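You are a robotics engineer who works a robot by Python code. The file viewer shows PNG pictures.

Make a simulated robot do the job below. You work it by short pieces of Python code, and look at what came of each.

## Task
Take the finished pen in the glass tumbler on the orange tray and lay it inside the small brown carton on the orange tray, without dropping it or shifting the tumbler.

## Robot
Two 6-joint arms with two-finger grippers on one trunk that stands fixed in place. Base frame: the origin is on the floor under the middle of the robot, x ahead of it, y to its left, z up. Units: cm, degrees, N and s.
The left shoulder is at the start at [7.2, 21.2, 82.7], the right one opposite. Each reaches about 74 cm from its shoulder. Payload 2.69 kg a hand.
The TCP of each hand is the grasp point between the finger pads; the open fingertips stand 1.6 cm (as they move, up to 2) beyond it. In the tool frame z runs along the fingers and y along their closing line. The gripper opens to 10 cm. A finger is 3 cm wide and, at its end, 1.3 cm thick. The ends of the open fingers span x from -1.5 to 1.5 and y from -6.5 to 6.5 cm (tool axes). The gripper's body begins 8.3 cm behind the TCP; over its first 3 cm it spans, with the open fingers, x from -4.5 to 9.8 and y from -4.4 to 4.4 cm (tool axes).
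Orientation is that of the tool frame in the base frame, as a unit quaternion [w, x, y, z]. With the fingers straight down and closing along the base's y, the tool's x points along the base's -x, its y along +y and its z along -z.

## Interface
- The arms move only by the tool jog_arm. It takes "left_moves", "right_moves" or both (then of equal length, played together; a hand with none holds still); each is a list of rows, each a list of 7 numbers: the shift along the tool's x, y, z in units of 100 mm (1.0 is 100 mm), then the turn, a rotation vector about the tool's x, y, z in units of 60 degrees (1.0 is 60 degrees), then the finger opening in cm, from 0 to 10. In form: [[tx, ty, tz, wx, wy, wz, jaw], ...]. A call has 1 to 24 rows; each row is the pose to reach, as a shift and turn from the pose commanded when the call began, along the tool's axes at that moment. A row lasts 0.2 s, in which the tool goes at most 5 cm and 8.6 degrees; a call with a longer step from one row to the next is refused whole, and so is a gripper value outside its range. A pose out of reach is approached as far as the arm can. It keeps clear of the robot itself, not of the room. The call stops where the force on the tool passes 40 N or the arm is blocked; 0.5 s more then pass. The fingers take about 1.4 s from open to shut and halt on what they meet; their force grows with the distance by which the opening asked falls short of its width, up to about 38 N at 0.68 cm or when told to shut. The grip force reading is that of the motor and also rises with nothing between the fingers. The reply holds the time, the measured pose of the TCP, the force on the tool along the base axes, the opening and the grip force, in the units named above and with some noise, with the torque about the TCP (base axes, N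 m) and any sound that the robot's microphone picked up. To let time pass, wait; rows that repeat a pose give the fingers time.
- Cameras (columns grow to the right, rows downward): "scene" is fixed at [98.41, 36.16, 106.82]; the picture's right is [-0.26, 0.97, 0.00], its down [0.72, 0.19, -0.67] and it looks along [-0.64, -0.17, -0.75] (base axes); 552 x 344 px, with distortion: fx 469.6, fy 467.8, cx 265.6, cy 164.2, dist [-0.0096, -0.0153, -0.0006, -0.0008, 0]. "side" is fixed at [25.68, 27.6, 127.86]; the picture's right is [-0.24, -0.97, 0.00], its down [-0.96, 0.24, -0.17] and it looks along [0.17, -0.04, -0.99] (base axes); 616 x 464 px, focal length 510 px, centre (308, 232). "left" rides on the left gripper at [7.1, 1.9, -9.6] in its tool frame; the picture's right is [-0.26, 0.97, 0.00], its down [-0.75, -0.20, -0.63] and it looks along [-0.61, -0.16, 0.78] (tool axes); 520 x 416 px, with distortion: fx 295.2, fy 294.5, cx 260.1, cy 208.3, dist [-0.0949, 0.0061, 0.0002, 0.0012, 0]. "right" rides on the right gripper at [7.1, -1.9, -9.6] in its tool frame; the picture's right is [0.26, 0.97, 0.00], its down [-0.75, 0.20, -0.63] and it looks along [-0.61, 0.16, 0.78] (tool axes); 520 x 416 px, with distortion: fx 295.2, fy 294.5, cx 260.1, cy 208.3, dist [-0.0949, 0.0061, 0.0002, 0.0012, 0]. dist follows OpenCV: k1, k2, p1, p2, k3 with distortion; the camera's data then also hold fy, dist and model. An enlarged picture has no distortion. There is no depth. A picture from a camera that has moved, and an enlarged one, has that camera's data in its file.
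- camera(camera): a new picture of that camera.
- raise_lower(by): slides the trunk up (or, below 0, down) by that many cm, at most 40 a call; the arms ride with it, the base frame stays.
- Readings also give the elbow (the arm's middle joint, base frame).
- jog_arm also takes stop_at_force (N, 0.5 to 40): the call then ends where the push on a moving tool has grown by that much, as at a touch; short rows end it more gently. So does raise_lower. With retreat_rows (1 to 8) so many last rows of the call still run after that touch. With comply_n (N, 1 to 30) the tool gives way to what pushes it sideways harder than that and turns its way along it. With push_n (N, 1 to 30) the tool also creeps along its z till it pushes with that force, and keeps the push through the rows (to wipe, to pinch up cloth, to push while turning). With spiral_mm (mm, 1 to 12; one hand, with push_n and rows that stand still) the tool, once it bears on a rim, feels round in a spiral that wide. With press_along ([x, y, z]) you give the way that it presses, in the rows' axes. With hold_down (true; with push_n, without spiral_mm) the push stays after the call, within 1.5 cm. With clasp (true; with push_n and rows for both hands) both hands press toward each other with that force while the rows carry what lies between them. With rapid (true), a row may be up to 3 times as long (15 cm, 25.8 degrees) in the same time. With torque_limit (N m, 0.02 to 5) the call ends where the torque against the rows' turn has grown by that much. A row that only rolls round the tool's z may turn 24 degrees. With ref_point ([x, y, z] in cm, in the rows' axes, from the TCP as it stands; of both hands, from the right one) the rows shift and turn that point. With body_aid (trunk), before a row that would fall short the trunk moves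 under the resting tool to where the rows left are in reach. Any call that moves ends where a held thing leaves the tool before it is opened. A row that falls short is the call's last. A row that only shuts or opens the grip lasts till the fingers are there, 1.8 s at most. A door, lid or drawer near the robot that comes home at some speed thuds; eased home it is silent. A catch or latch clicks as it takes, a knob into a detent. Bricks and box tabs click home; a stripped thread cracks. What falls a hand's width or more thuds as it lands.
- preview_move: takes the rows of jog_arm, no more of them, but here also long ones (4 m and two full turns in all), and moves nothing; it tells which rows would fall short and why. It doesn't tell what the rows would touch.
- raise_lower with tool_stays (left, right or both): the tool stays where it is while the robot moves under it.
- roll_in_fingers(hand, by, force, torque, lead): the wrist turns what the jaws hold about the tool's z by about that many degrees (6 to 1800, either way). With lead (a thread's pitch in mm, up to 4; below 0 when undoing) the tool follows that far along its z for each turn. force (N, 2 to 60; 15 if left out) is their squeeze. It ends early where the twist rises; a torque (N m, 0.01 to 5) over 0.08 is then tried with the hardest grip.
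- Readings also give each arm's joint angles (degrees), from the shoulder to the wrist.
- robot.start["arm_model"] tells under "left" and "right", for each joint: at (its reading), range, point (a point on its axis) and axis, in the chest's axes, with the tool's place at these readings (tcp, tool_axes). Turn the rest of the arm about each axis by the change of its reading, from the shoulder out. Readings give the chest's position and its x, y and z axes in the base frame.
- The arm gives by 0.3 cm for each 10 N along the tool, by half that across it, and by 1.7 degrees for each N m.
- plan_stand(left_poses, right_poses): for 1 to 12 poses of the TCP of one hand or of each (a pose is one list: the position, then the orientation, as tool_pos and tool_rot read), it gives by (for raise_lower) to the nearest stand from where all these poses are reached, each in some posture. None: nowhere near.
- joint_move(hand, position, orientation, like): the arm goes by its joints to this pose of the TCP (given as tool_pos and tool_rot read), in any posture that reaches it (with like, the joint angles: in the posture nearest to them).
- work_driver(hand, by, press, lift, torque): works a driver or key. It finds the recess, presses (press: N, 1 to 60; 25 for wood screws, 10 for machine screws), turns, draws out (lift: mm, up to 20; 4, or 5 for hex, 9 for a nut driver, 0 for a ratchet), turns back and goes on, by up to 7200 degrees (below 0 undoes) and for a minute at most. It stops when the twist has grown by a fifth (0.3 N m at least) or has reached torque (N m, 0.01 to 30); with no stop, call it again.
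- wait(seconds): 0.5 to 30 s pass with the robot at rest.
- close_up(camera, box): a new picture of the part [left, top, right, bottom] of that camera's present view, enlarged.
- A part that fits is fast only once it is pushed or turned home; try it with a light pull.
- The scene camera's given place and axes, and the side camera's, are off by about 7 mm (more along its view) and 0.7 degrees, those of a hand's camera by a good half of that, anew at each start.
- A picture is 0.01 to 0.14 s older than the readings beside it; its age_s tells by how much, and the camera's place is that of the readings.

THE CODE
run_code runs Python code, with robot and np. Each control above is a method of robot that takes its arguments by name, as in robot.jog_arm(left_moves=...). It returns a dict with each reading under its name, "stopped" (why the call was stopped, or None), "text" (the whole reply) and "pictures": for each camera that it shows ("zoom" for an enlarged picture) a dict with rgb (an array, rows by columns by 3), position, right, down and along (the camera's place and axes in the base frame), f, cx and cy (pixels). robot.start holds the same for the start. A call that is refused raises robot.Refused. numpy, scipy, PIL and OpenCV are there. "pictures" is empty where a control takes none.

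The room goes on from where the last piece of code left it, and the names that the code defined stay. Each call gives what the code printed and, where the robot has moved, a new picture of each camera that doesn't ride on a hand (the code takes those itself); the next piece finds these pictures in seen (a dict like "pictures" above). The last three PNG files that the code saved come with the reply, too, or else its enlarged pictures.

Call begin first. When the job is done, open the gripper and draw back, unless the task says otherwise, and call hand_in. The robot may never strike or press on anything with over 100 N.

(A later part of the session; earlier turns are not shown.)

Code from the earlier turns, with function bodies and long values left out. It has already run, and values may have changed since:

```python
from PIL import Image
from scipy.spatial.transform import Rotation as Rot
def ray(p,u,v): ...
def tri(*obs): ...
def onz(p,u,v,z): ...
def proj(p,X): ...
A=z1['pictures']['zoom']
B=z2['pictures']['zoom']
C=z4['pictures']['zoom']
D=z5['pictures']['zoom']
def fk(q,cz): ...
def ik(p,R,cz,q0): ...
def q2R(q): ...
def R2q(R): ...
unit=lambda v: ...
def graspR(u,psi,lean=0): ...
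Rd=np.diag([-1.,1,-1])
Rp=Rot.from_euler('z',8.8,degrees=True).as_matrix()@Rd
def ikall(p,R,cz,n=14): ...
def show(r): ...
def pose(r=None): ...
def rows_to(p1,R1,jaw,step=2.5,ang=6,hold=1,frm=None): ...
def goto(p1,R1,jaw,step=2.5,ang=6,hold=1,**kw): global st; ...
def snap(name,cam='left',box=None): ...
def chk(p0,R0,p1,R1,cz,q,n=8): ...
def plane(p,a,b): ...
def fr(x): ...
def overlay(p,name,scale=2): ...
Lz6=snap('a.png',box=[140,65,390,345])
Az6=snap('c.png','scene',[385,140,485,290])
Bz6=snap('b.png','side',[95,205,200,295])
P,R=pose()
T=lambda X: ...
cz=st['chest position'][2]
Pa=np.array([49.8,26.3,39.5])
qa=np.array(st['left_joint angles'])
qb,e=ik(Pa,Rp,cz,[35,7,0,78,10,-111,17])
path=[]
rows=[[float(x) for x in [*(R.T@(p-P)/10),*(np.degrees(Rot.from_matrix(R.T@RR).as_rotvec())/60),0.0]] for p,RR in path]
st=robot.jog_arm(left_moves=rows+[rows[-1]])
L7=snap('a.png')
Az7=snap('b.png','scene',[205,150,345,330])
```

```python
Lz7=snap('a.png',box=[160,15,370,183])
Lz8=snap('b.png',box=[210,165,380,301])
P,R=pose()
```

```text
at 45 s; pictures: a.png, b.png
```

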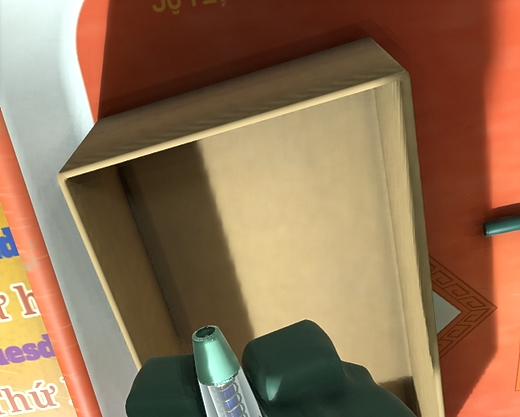

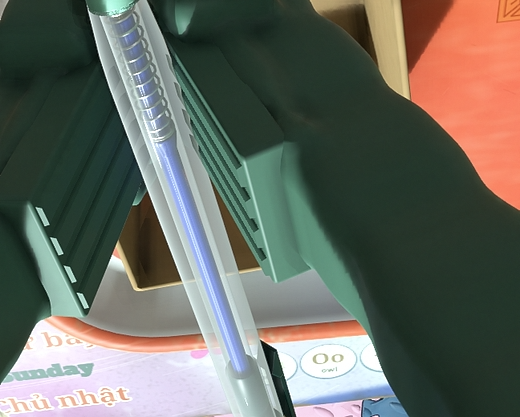

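```python
for z in (30.8,31.1,31.4):
    a=onz(Lz7,60,176,z);b=onz(Lz7,408,72,z);c=onz(Lz8,136,290,z);d=onz(Lz7,443,410,z);e=onz(Lz7,138,370,z)
    print(z,a,b,c,'w',np.linalg.norm(a-b).round(2),'l',np.linalg.norm(a-c).round(2),'ang',np.degrees([np.arctan2(*(c-a)[1::-1]),np.arctan2(*(d-b)[1::-1]),np.arctan2(*(e-a)[1::-1]),np.arctan2(*(b-a)[1::-1])-np.pi/2]).round(1),'ctr',(b+c)/2)
print('bottom',[onz(Lz7,371,37,z) for z in (24.8,25.1,25.4)],[onz(Lz7,98,119,z) for z in (24.8,25.1,25.4)])
for o in ([(Lz7,60,176),(C,216,37)],[(Lz7,408,72),(C,335,49)],[(Lz8,136,290),(C,185,249)],[(Lz7,60,176),(D,428,331)],[(Lz7,408,72),(D,272,395)],[(Lz8,136,290),(D,305,50)]): print(tri(*o))
print('butt',tri((Az7,268,221),(L7,306,334)), 'pred',P+R@np.array([-11.4,0,-.2]))
```

```text
30.8 [46.91 21.79 30.8 ] [45.49 30.64 30.8 ] [63.84 24.38 30.8 ] w 8.96 l 17.13 ang [8.7 9.  7.8 9.1] ctr [54.665 27.51  30.8  ]
31.1 [46.84 21.87 31.1 ] [45.44 30.58 31.1 ] [63.5  24.43 31.1 ] w 8.82 l 16.86 ang [8.7 9.  8.  9.1] ctr [54.47  27.505 31.1  ]
31.4 [46.76 21.96 31.4 ] [45.39 30.52 31.4 ] [63.15 24.47 31.4 ] w 8.67 l 16.58 ang [8.7 9.  7.9 9.1] ctr [54.27  27.495 31.4  ]
bottom [array([45.49, 30.61, 24.8 ]), array([45.45, 30.57, 25.1 ]), array([45.41, 30.53, 25.4 ])] [array([46.83, 21.79, 24.8 ]), array([46.78, 21.85, 25.1 ]), array([46.72, 21.92, 25.4 ])]
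(array([46.7 , 21.42, 31.61]), [0.58, 0.58])
(array([45.41, 30.01, 31.92]), [0.43, 0.43])
(array([63.27, 23.91, 31.39]), [0.56, 0.56])
(array([46.72, 21.61, 30.31]), [0.31, 0.31])
(array([44.95, 30.31, 32.24]), [0.28, 0.28])
(array([62.5 , 24.42, 31.93]), [0.13, 0.13])
butt (array([61.34, 27.76, 39.8 ]), [0.47, 0.47]) pred [61.04285249 28.15029051 39.98092418]
at 45 s; pictures: none, as the robot has not moved
```

```python
Rt=Rot.from_euler('z',8.8,degrees=True).as_matrix()@Rot.from_euler('y',6,degrees=True).as_matrix()@Rd
print('butt dir',-Rt[:,0])
print(ik(np.array([50.3,26.86,26.5]),Rt,73.5,st['left_joint angles']),ik(np.array([50.3,26.86,33]),Rt,73.5,st['left_joint angles']))
st=robot.raise_lower(by=-3);show(st)
goto(np.array([50.3,26.86,33.0]),Rt,0.0,step=0.7,ang=1.5,stop_at_force=4)
L8=snap('a.png')
Az8=snap('b.png','scene',[225,190,325,320])
Bz8=snap('c.png','side',[215,110,345,245])
```

```text
butt dir [ 0.98281476  0.15214776 -0.10452846]
(array([ 42.7,   8.3,   0. ,  36.7,  12.1, -84. ,  12.4]), 0.0) (array([  38.6,    9.6,    0. ,   60.2,   12.9, -103.3,   15.4]), 0.0)
{'stopped': None, 't': 45.8, 'left_tool_pos': [49.71, 26.28, 36.72], 'left_tool_rot': [0.004, -0.077, 0.997, 0.001], 'left_ft_force': [-0.1, -0.2, -0.4], 'left_ft_torque': [0.02, 0.0, -0.01], 'left_gripper_width': 0.02, 'left_grasp_force': 32.9, 'left_joint angles': [33.3, 8.5, 0.0, 78.6, 10.4, -110.0, 17.4], 'left_elbow': [26.11, 23.56, 51.63], 'chest position': [0.04, -0.03, 73.84]}
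{'stopped': None, 't': 47.8, 'left_tool_pos': [50.43, 26.97, 32.96], 'left_tool_rot': [-0.052, -0.077, 0.996, -0.005], 'left_ft_force': [0.3, 0.5, -0.4], 'left_ft_torque': [0.02, -0.01, 0.02], 'left_gripper_width': 0.02, 'left_grasp_force': 33.1, 'left_joint angles': [38.8, 9.7, 0.0, 59.2, 13.0, -102.4, 15.3], 'left_elbow': [28.11, 23.36, 53.33], "left joints allow a turn about the tool's z of": [180.0, -150.0], 'chest position': [0.05, -0.03, 73.84]}
["left joints allow a turn about the tool's z of: [180.0, -150.0]"]
err [ 0.13  0.11 -0.04] 0.12
at 48 s; pictures: scene, side, a.png, b.png, c.png
```

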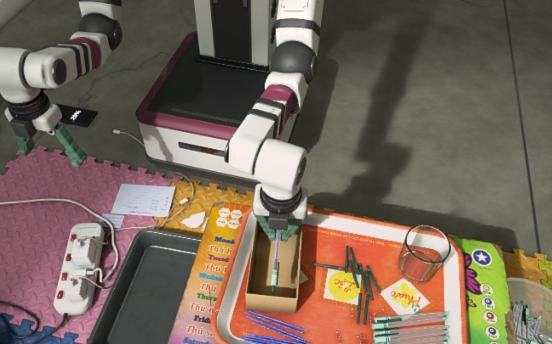

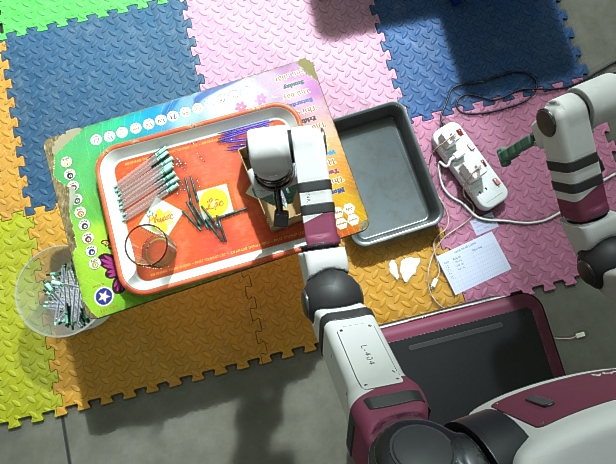

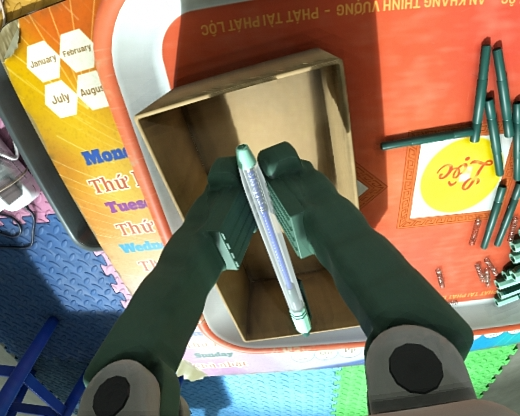

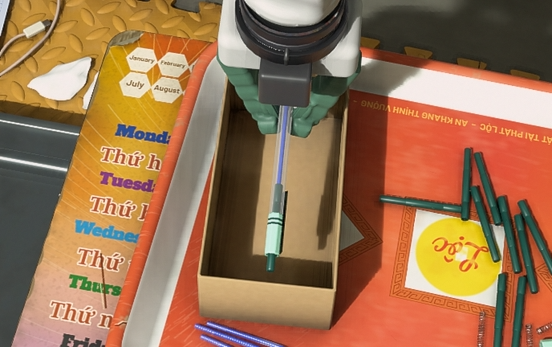

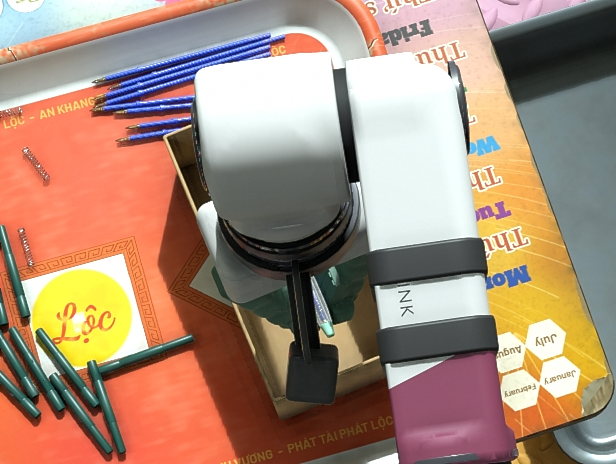

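```python
P,R=pose();ex=unit([np.cos(np.radians(8.8)),np.sin(np.radians(8.8)),0]);ey=np.cross([0,0,1],ex)
loc=lambda X:np.array([(X-P)@ex,(X-P)@ey,X[2]]).round(2)
bz=(P+R@np.array([-11.4,0,-.2]))[2];tz=(P+R@np.array([3,0,-.3]))[2];print(bz,tz)
print('scene butt',loc(onz(Az8,271,269,bz)),'rim',loc(onz(Az8,198,275,31.1)),loc(onz(Az8,336,290,31.1)))
print('hand butt',loc(onz(L8,306,333,bz)),'tip',loc(onz(L8,243,147,tz)),'rim',[loc(onz(L8,*a,31.1)) for a in((136,116),(342,60),(246,341))])
print('side tip',loc(onz(Bz8,330,335,tz)),'rim',loc(onz(Bz8,274,397,31.1)),loc(onz(Bz8,164,132,31.1)))
print('rim by two hand views',[ (loc(t[0]),t[1]) for t in (tri((L8,136,116),(Lz7,60,176)),tri((L8,342,60),(Lz7,408,72)),tri((L8,246,341),(Lz8,136,290)))])
print('butt tri',loc(tri((L8,306,333),(Az8,271,269))[0]))
```

```text
31.970074809578346 33.57121484119703
scene butt [11.43 -0.85 31.97] rim [11.91 -5.6  31.1 ] [12.02  3.45 31.1 ]
hand butt [10.88  0.07 31.97] tip [-2.76  0.04 33.57] rim [array([-4.38, -4.42, 31.1 ]), array([-4.34,  4.18, 31.1 ]), array([12.24, -4.43, 31.1 ])]
side tip [-3.25 -0.03 33.57] rim [-4.78  4.11 31.1 ] [12.09  4.12 31.1 ]
rim by two hand views [(array([-4.32, -4.54, 30.9 ]), [0.03, 0.03]), (array([-4.  ,  4.61, 29.11]), [0.05, 0.05]), (array([13.21, -4.74, 30.47]), [0.03, 0.03])]
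butt tri [11.33 -0.42 31.68]
at 48 s; pictures: none, as the robot has not moved
```

```python
Pc=P-0.35*ex-0.18*ey
goto(np.array([Pc[0],Pc[1],32.8]),Rt,0.0,step=0.3)
goto(np.array([Pc[0],Pc[1],28.6]),Rt,0.0,step=0.4,stop_at_force=2.5)
L9=snap('a.png')
Az9=snap('b.png','scene',[225,190,325,320])
```

```text
{'stopped': None, 't': 48.5, 'left_tool_pos': [50.12, 26.68, 32.77], 'left_tool_rot': [-0.052, -0.077, 0.996, -0.004], 'left_ft_force': [0.4, -0.4, 0.0], 'left_ft_torque': [0.0, -0.03, 0.02], 'left_gripper_width': 0.02, 'left_grasp_force': 33.3, 'left_joint angles': [38.0, 9.3, 0.0, 60.4, 12.6, -102.8, 15.5], 'left_elbow': [28.26, 23.45, 53.2], "left joints allow a turn about the tool's z of": [180.0, -150.0], 'chest position': [0.05, -0.03, 73.84]}
["left joints allow a turn about the tool's z of: [180.0, -150.0]"]
err [ 0.01 -0.06 -0.03] 0.05
{'stopped': None, 't': 51.1, 'left_tool_pos': [49.95, 26.67, 28.61], 'left_tool_rot': [-0.052, -0.077, 0.996, -0.005], 'left_ft_force': [0.2, -0.4, 0.3], 'left_ft_torque': [0.02, -0.01, 0.03], 'left_gripper_width': 0.02, 'left_grasp_force': 33.5, 'left_joint angles': [39.3, 8.4, 0.0, 48.0, 11.8, -91.7, 13.8], 'left_elbow': [28.15, 23.02, 53.18], "left joints allow a turn about the tool's z of": [180.0, -150.0], 'chest position': [0.06, -0.03, 73.84]}
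["left joints allow a turn about the tool's z of: [180.0, -150.0]"]
err [-0.16 -0.07  0.01] 0.12
at 51 s; pictures: scene, side, a.png, b.png
```

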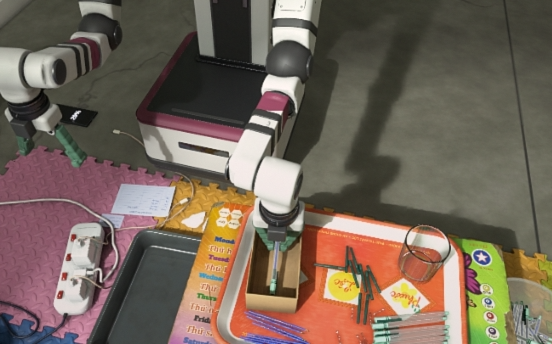

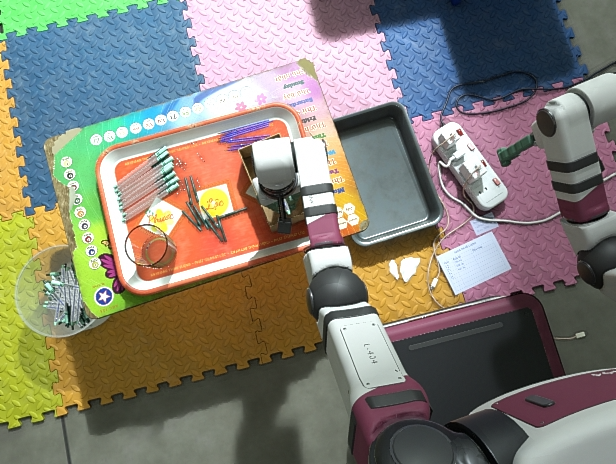

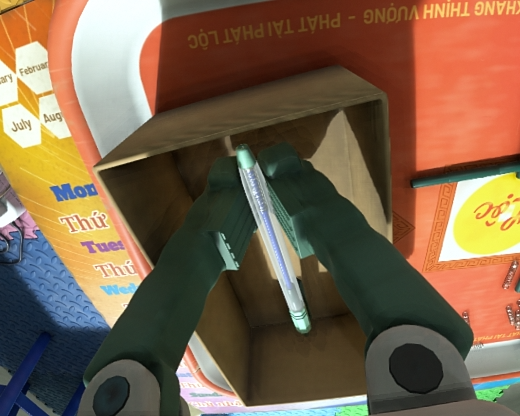

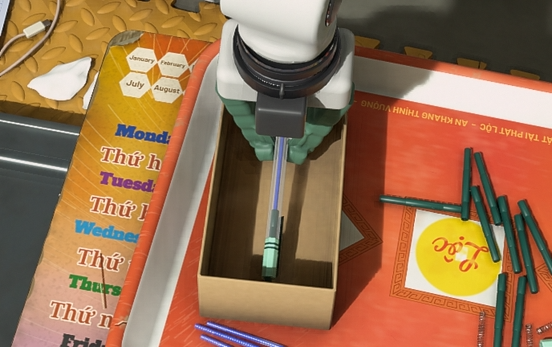

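```python
goto(np.array([Pc[0],Pc[1],26.1]),Rt,0.0,step=0.12,stop_at_force=2.0)
st=robot.wait(seconds=0.6);show(st)
L10=snap('a.png')
Az10=snap('b.png','scene',[225,190,325,320])
```

```text
{'stopped': "stopped in row 16 (left hand): the force on the tool changed by as much as was asked; the commanded pose now lies on the row's line, as far along as the tool got", 't': 54.7, 'left_tool_pos': [50.23, 26.7, 27.04], 'left_tool_rot': [-0.053, -0.073, 0.996, -0.005], 'left_ft_force': [0.1, -0.2, 0.4], 'left_ft_torque': [-0.02, -0.06, 0.01], 'left_gripper_width': 0.02, 'left_grasp_force': 33.6, 'left_joint angles': [41.9, 8.4, 0.0, 38.9, 12.2, -85.7, 12.3], 'left_elbow': [29.35, 22.62, 54.56], "left joints allow a turn about the tool's z of": [180.0, -160.0], 'chest position': [0.04, -0.03, 73.84]}
["left joints allow a turn about the tool's z of: [180.0, -160.0]", "stopped in row 16 (left hand): the force on the tool changed by as much as was asked; the commanded pose now lies on the row's line, as far along as the tool got"]
err [ 0.12 -0.04  0.94] 0.44
{'stopped': None, 't': 55.3, 'left_tool_pos': [50.14, 26.83, 27.08], 'left_tool_rot': [-0.054, -0.073, 0.996, -0.005], 'left_ft_force': [-0.2, -0.8, 0.3], 'left_mean force': [-0.29, -0.01, 0.85], 'left_ft_torque': [0.02, -0.06, 0.0], 'left_gripper_width': 0.02, 'left_grasp_force': 33.3, 'left_joint angles': [41.7, 8.3, 0.0, 39.5, 12.1, -86.0, 12.4], 'left_elbow': [29.17, 22.66, 54.44], 'chest position': [0.05, -0.03, 73.84]}
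at 55 s; pictures: scene, side, a.png, b.png
```

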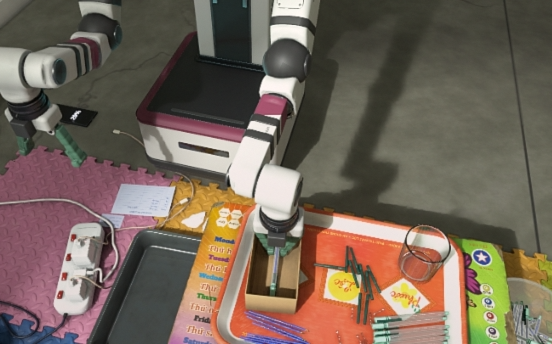

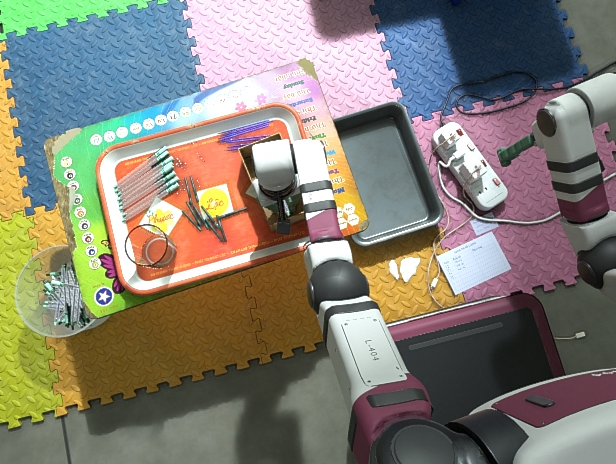

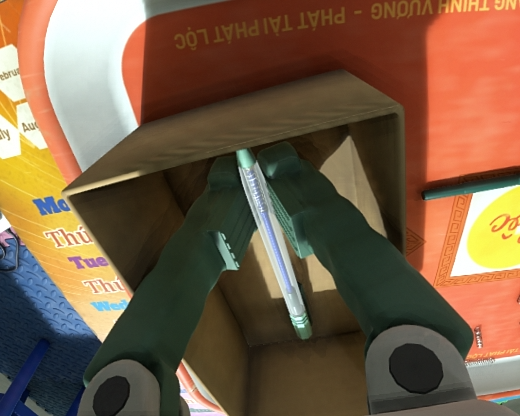

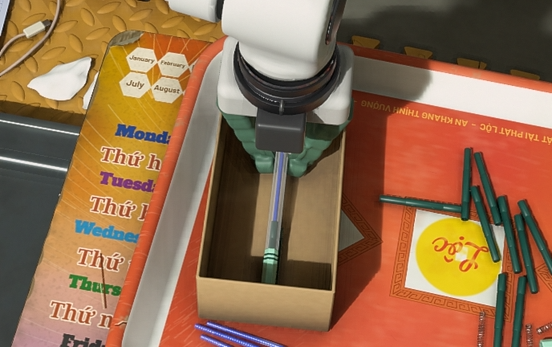

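```python
js=[0.35,0.35,0.7,0.7,0.7,1.0,1.0,1.0,1.35,1.35,1.35,1.8,1.8,1.8]
st=robot.jog_arm(left_moves=[[0,0,0,0,0,0,j] for j in js]);show(st)
st=robot.wait(seconds=0.6);show(st)
L11=snap('a.png')
Az11=snap('b.png','scene',[225,190,325,320])
```

```text
{'stopped': None, 't': 58.7, 'left_tool_pos': [50.13, 26.64, 27.21], 'left_tool_rot': [-0.053, -0.077, 0.996, -0.004], 'left_ft_force': [0.0, -0.3, 5.6], 'left_mean force': [0.19, -0.21, 3.97], 'left_ft_torque': [-0.02, -0.07, -0.01], 'left_gripper_width': 1.76, 'left_grasp_force': 0.2, 'left_joint angles': [41.3, 8.3, 0.0, 40.5, 12.0, -86.4, 12.8], 'left_elbow': [29.12, 22.79, 54.12], "left joints allow a turn about the tool's z of": [180.0, -160.0], 'chest position': [0.0, -0.06, 73.84]}
["left joints allow a turn about the tool's z of: [180.0, -160.0]"]
{'stopped': None, 't': 59.3, 'left_tool_pos': [50.12, 26.64, 27.21], 'left_tool_rot': [-0.053, -0.077, 0.996, -0.004], 'left_ft_force': [0.9, -0.7, 5.6], 'left_mean force': [0.26, -0.33, 5.74], 'left_ft_torque': [0.0, -0.05, -0.02], 'left_gripper_width': 1.76, 'left_grasp_force': 0.1, 'left_joint angles': [41.3, 8.3, 0.0, 40.5, 12.0, -86.4, 12.8], 'left_elbow': [29.12, 22.79, 54.12], 'chest position': [0.0, -0.06, 73.84]}
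at 59 s; pictures: scene, side, a.png, b.png
```

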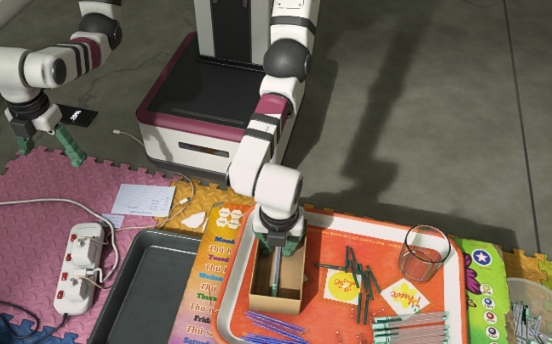

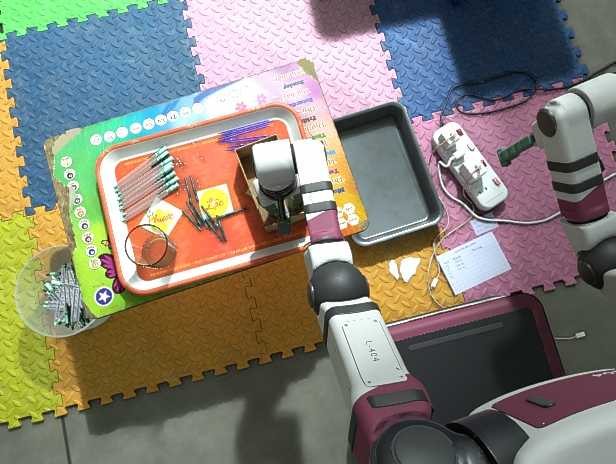

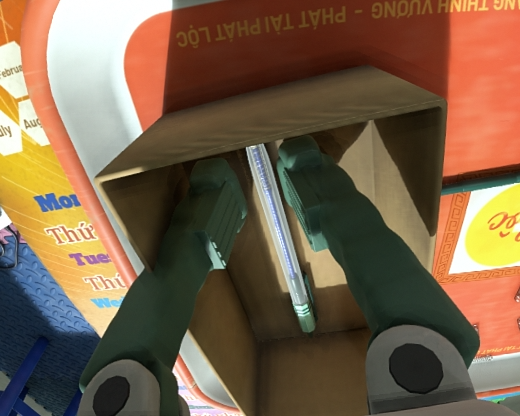

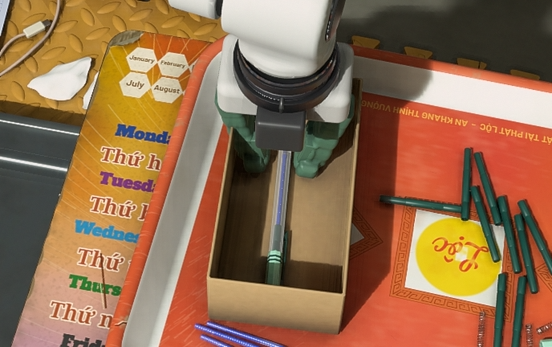

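```python
P,R=pose();goto(P+[0,0,1.5],R,1.8,step=0.3)
P,R=pose();goto(P+[0,0.2,8],R,1.8,step=0.8,stop_at_force=4)
L12=snap('a.png')
Az12=snap('b.png','scene',[225,190,325,320])
```

```text
{'stopped': None, 't': 60.6, 'left_tool_pos': [50.02, 26.83, 28.45], 'left_tool_rot': [-0.053, -0.077, 0.996, -0.005], 'left_ft_force': [-0.2, -0.9, -0.7], 'left_ft_torque': [0.0, 0.03, 0.0], 'left_gripper_width': 1.76, 'left_grasp_force': 0.1, 'left_joint angles': [39.8, 8.5, 0.0, 46.7, 12.0, -91.1, 13.4], 'left_elbow': [28.3, 22.77, 53.87], "left joints allow a turn about the tool's z of": [180.0, -150.0], 'chest position': [0.05, -0.03, 73.84]}
["left joints allow a turn about the tool's z of: [180.0, -150.0]"]
err [-0.1   0.19 -0.26] 0.11
{'stopped': None, 't': 64.2, 'left_tool_pos': [50.07, 26.98, 36.57], 'left_tool_rot': [-0.053, -0.076, 0.996, -0.004], 'left_ft_force': [0.5, -0.3, -0.6], 'left_ft_torque': [-0.02, 0.01, -0.01], 'left_gripper_width': 1.76, 'left_grasp_force': 0.1, 'left_joint angles': [38.5, 10.8, 0.0, 68.3, 14.5, -111.3, 16.8], 'left_elbow': [28.37, 24.15, 53.41], "left joints allow a turn about the tool's z of": [180.0, -150.0], 'chest position': [0.05, -0.03, 73.84]}
["left joints allow a turn about the tool's z of: [180.0, -150.0]"]
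err [ 0.05 -0.05  0.12] 0.16
at 64 s; pictures: scene, side, a.png, b.png
```

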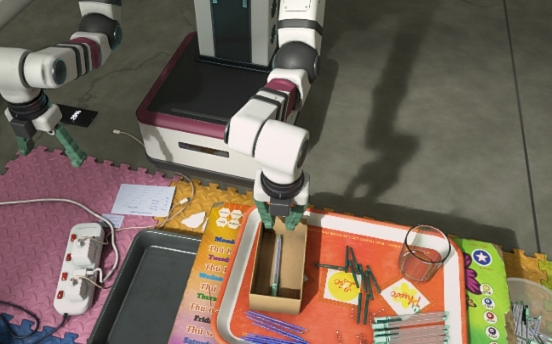

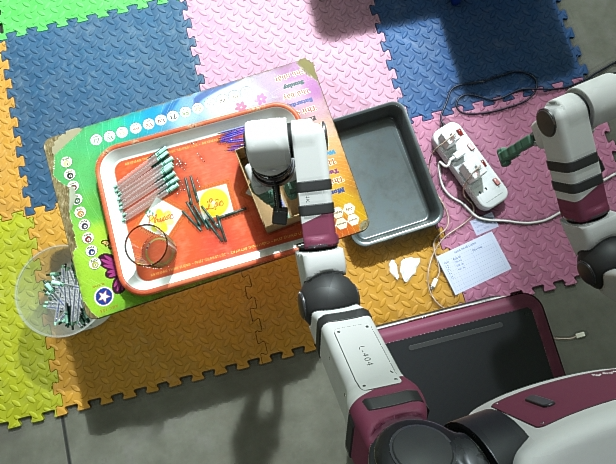

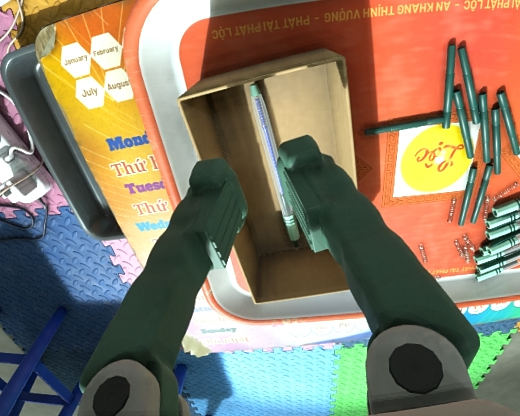

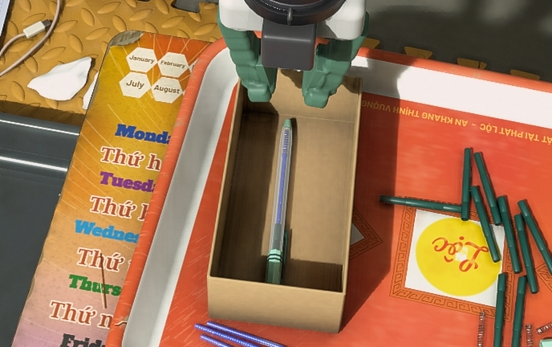

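```python
st=robot.raise_lower(by=14);show(st)
P,R=pose();goto(P+[-10,-6,0],Rp,10.0,step=1.5,hold=3)
st=robot.wait(seconds=2)
A2=robot.close_up(camera='scene',box=[380,185,480,305])['pictures']['zoom']
B2=robot.close_up(camera='side',box=[110,205,200,295])['pictures']['zoom']
C2=robot.close_up(camera='scene',box=[220,200,340,330])['pictures']['zoom']
Image.fromarray(np.hstack([A['rgb'],A2['rgb']])).save('a.png')
Image.fromarray(np.hstack([B['rgb'],B2['rgb']])).save('b.png')
Image.fromarray(np.hstack([C['rgb'],C2['rgb']])).save('c.png')
```

```text
{'stopped': None, 't': 66.5, 'left_tool_pos': [50.02, 26.89, 50.43], 'left_tool_rot': [-0.054, -0.076, 0.996, -0.005], 'left_ft_force': [0.3, -0.1, -0.3], 'left_ft_torque': [0.01, -0.01, 0.0], 'left_gripper_width': 1.76, 'left_grasp_force': 0.1, 'left_joint angles': [38.6, 10.8, 0.0, 68.0, 14.5, -111.1, 16.7], 'left_elbow': [28.42, 24.06, 67.49], 'chest position': [0.03, 0.01, 87.68]}
{'stopped': None, 't': 67.9, 'left_tool_pos': [47.69, 25.38, 50.27], 'left_tool_rot': [-0.041, -0.076, 0.996, -0.001], 'left_ft_force': [0.8, 0.1, 0.2], 'left_ft_torque': [-0.02, 0.02, 0.04], 'left_gripper_width': 10.01, 'left_grasp_force': 0.1, 'left_joint angles': [32.5, 7.4, 0.0, 79.7, 10.9, -115.2, 17.9], 'left_elbow': [25.52, 22.86, 65.18], 'left hand out of reach, approached as far as the arm can': 'row 3 (row 3: joint 5 at its end (1 is at the shoulder); short by 1.6 cm and 1.0 degrees)', "left joints allow a turn about the tool's z of": [190.0, -150.0], 'chest position': [0.01, -0.0, 87.69]}
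['left hand out of reach, approached as far as the arm can: row 3 (row 3: joint 5 at its end (1 is at the shoulder); short by 1.6 cm and 1.0 degrees)', "left joints allow a turn about the tool's z of: [190.0, -150.0]"]
err [ 7.67  4.49 -0.16] 4.7
at 70 s; pictures: scene, side, a.png, b.png, c.png
```

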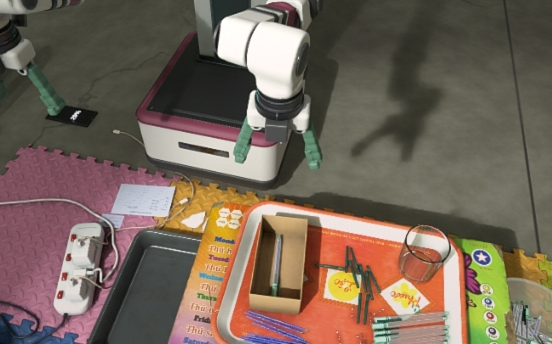

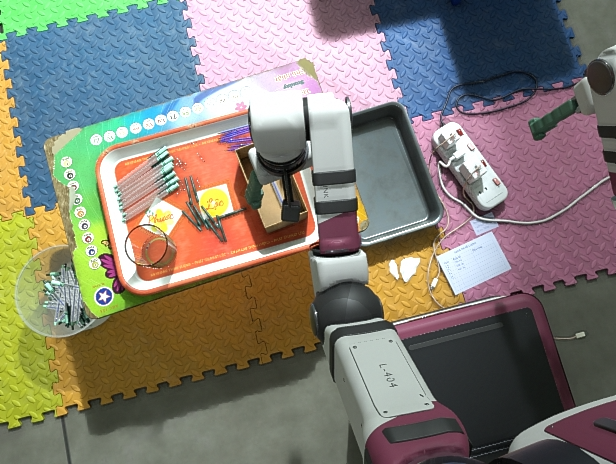

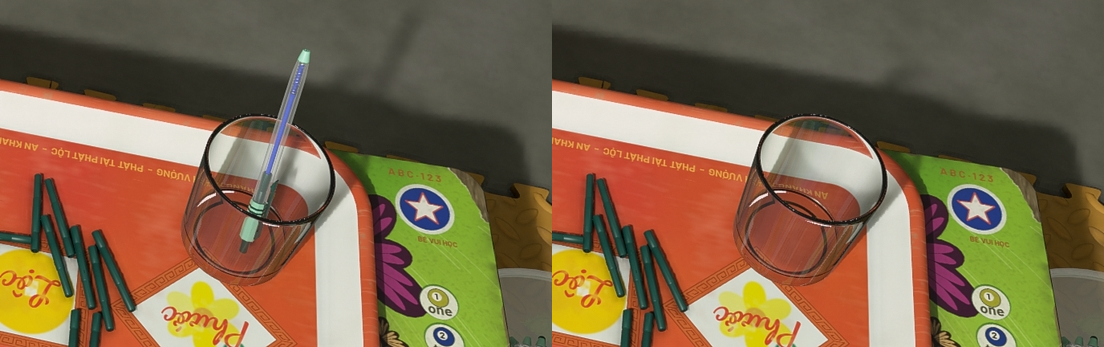

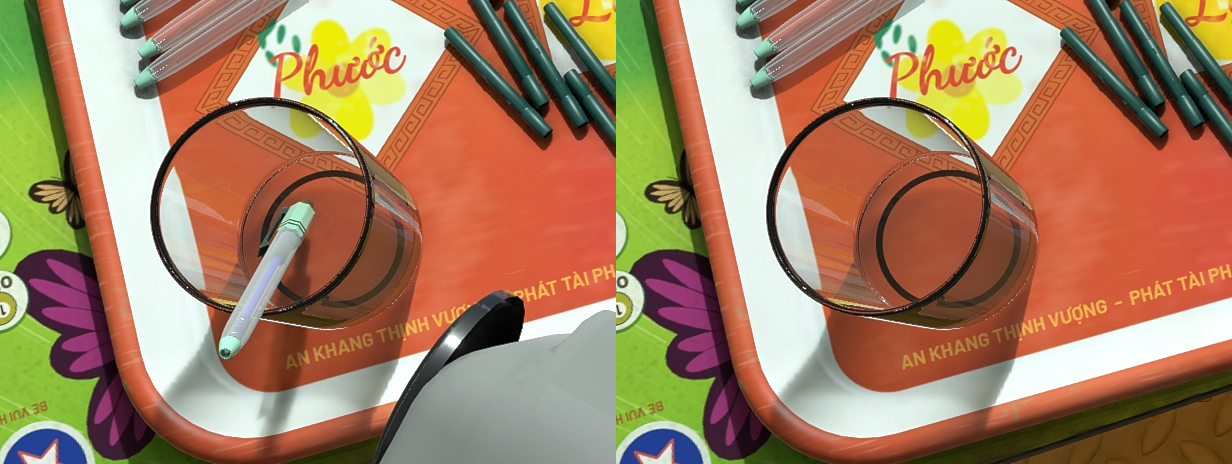

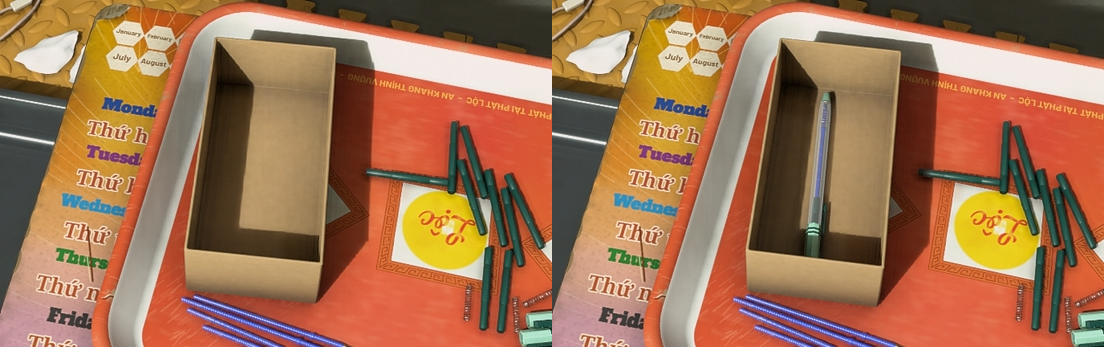

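Request:
hand_in()

```text
Handed in.
```

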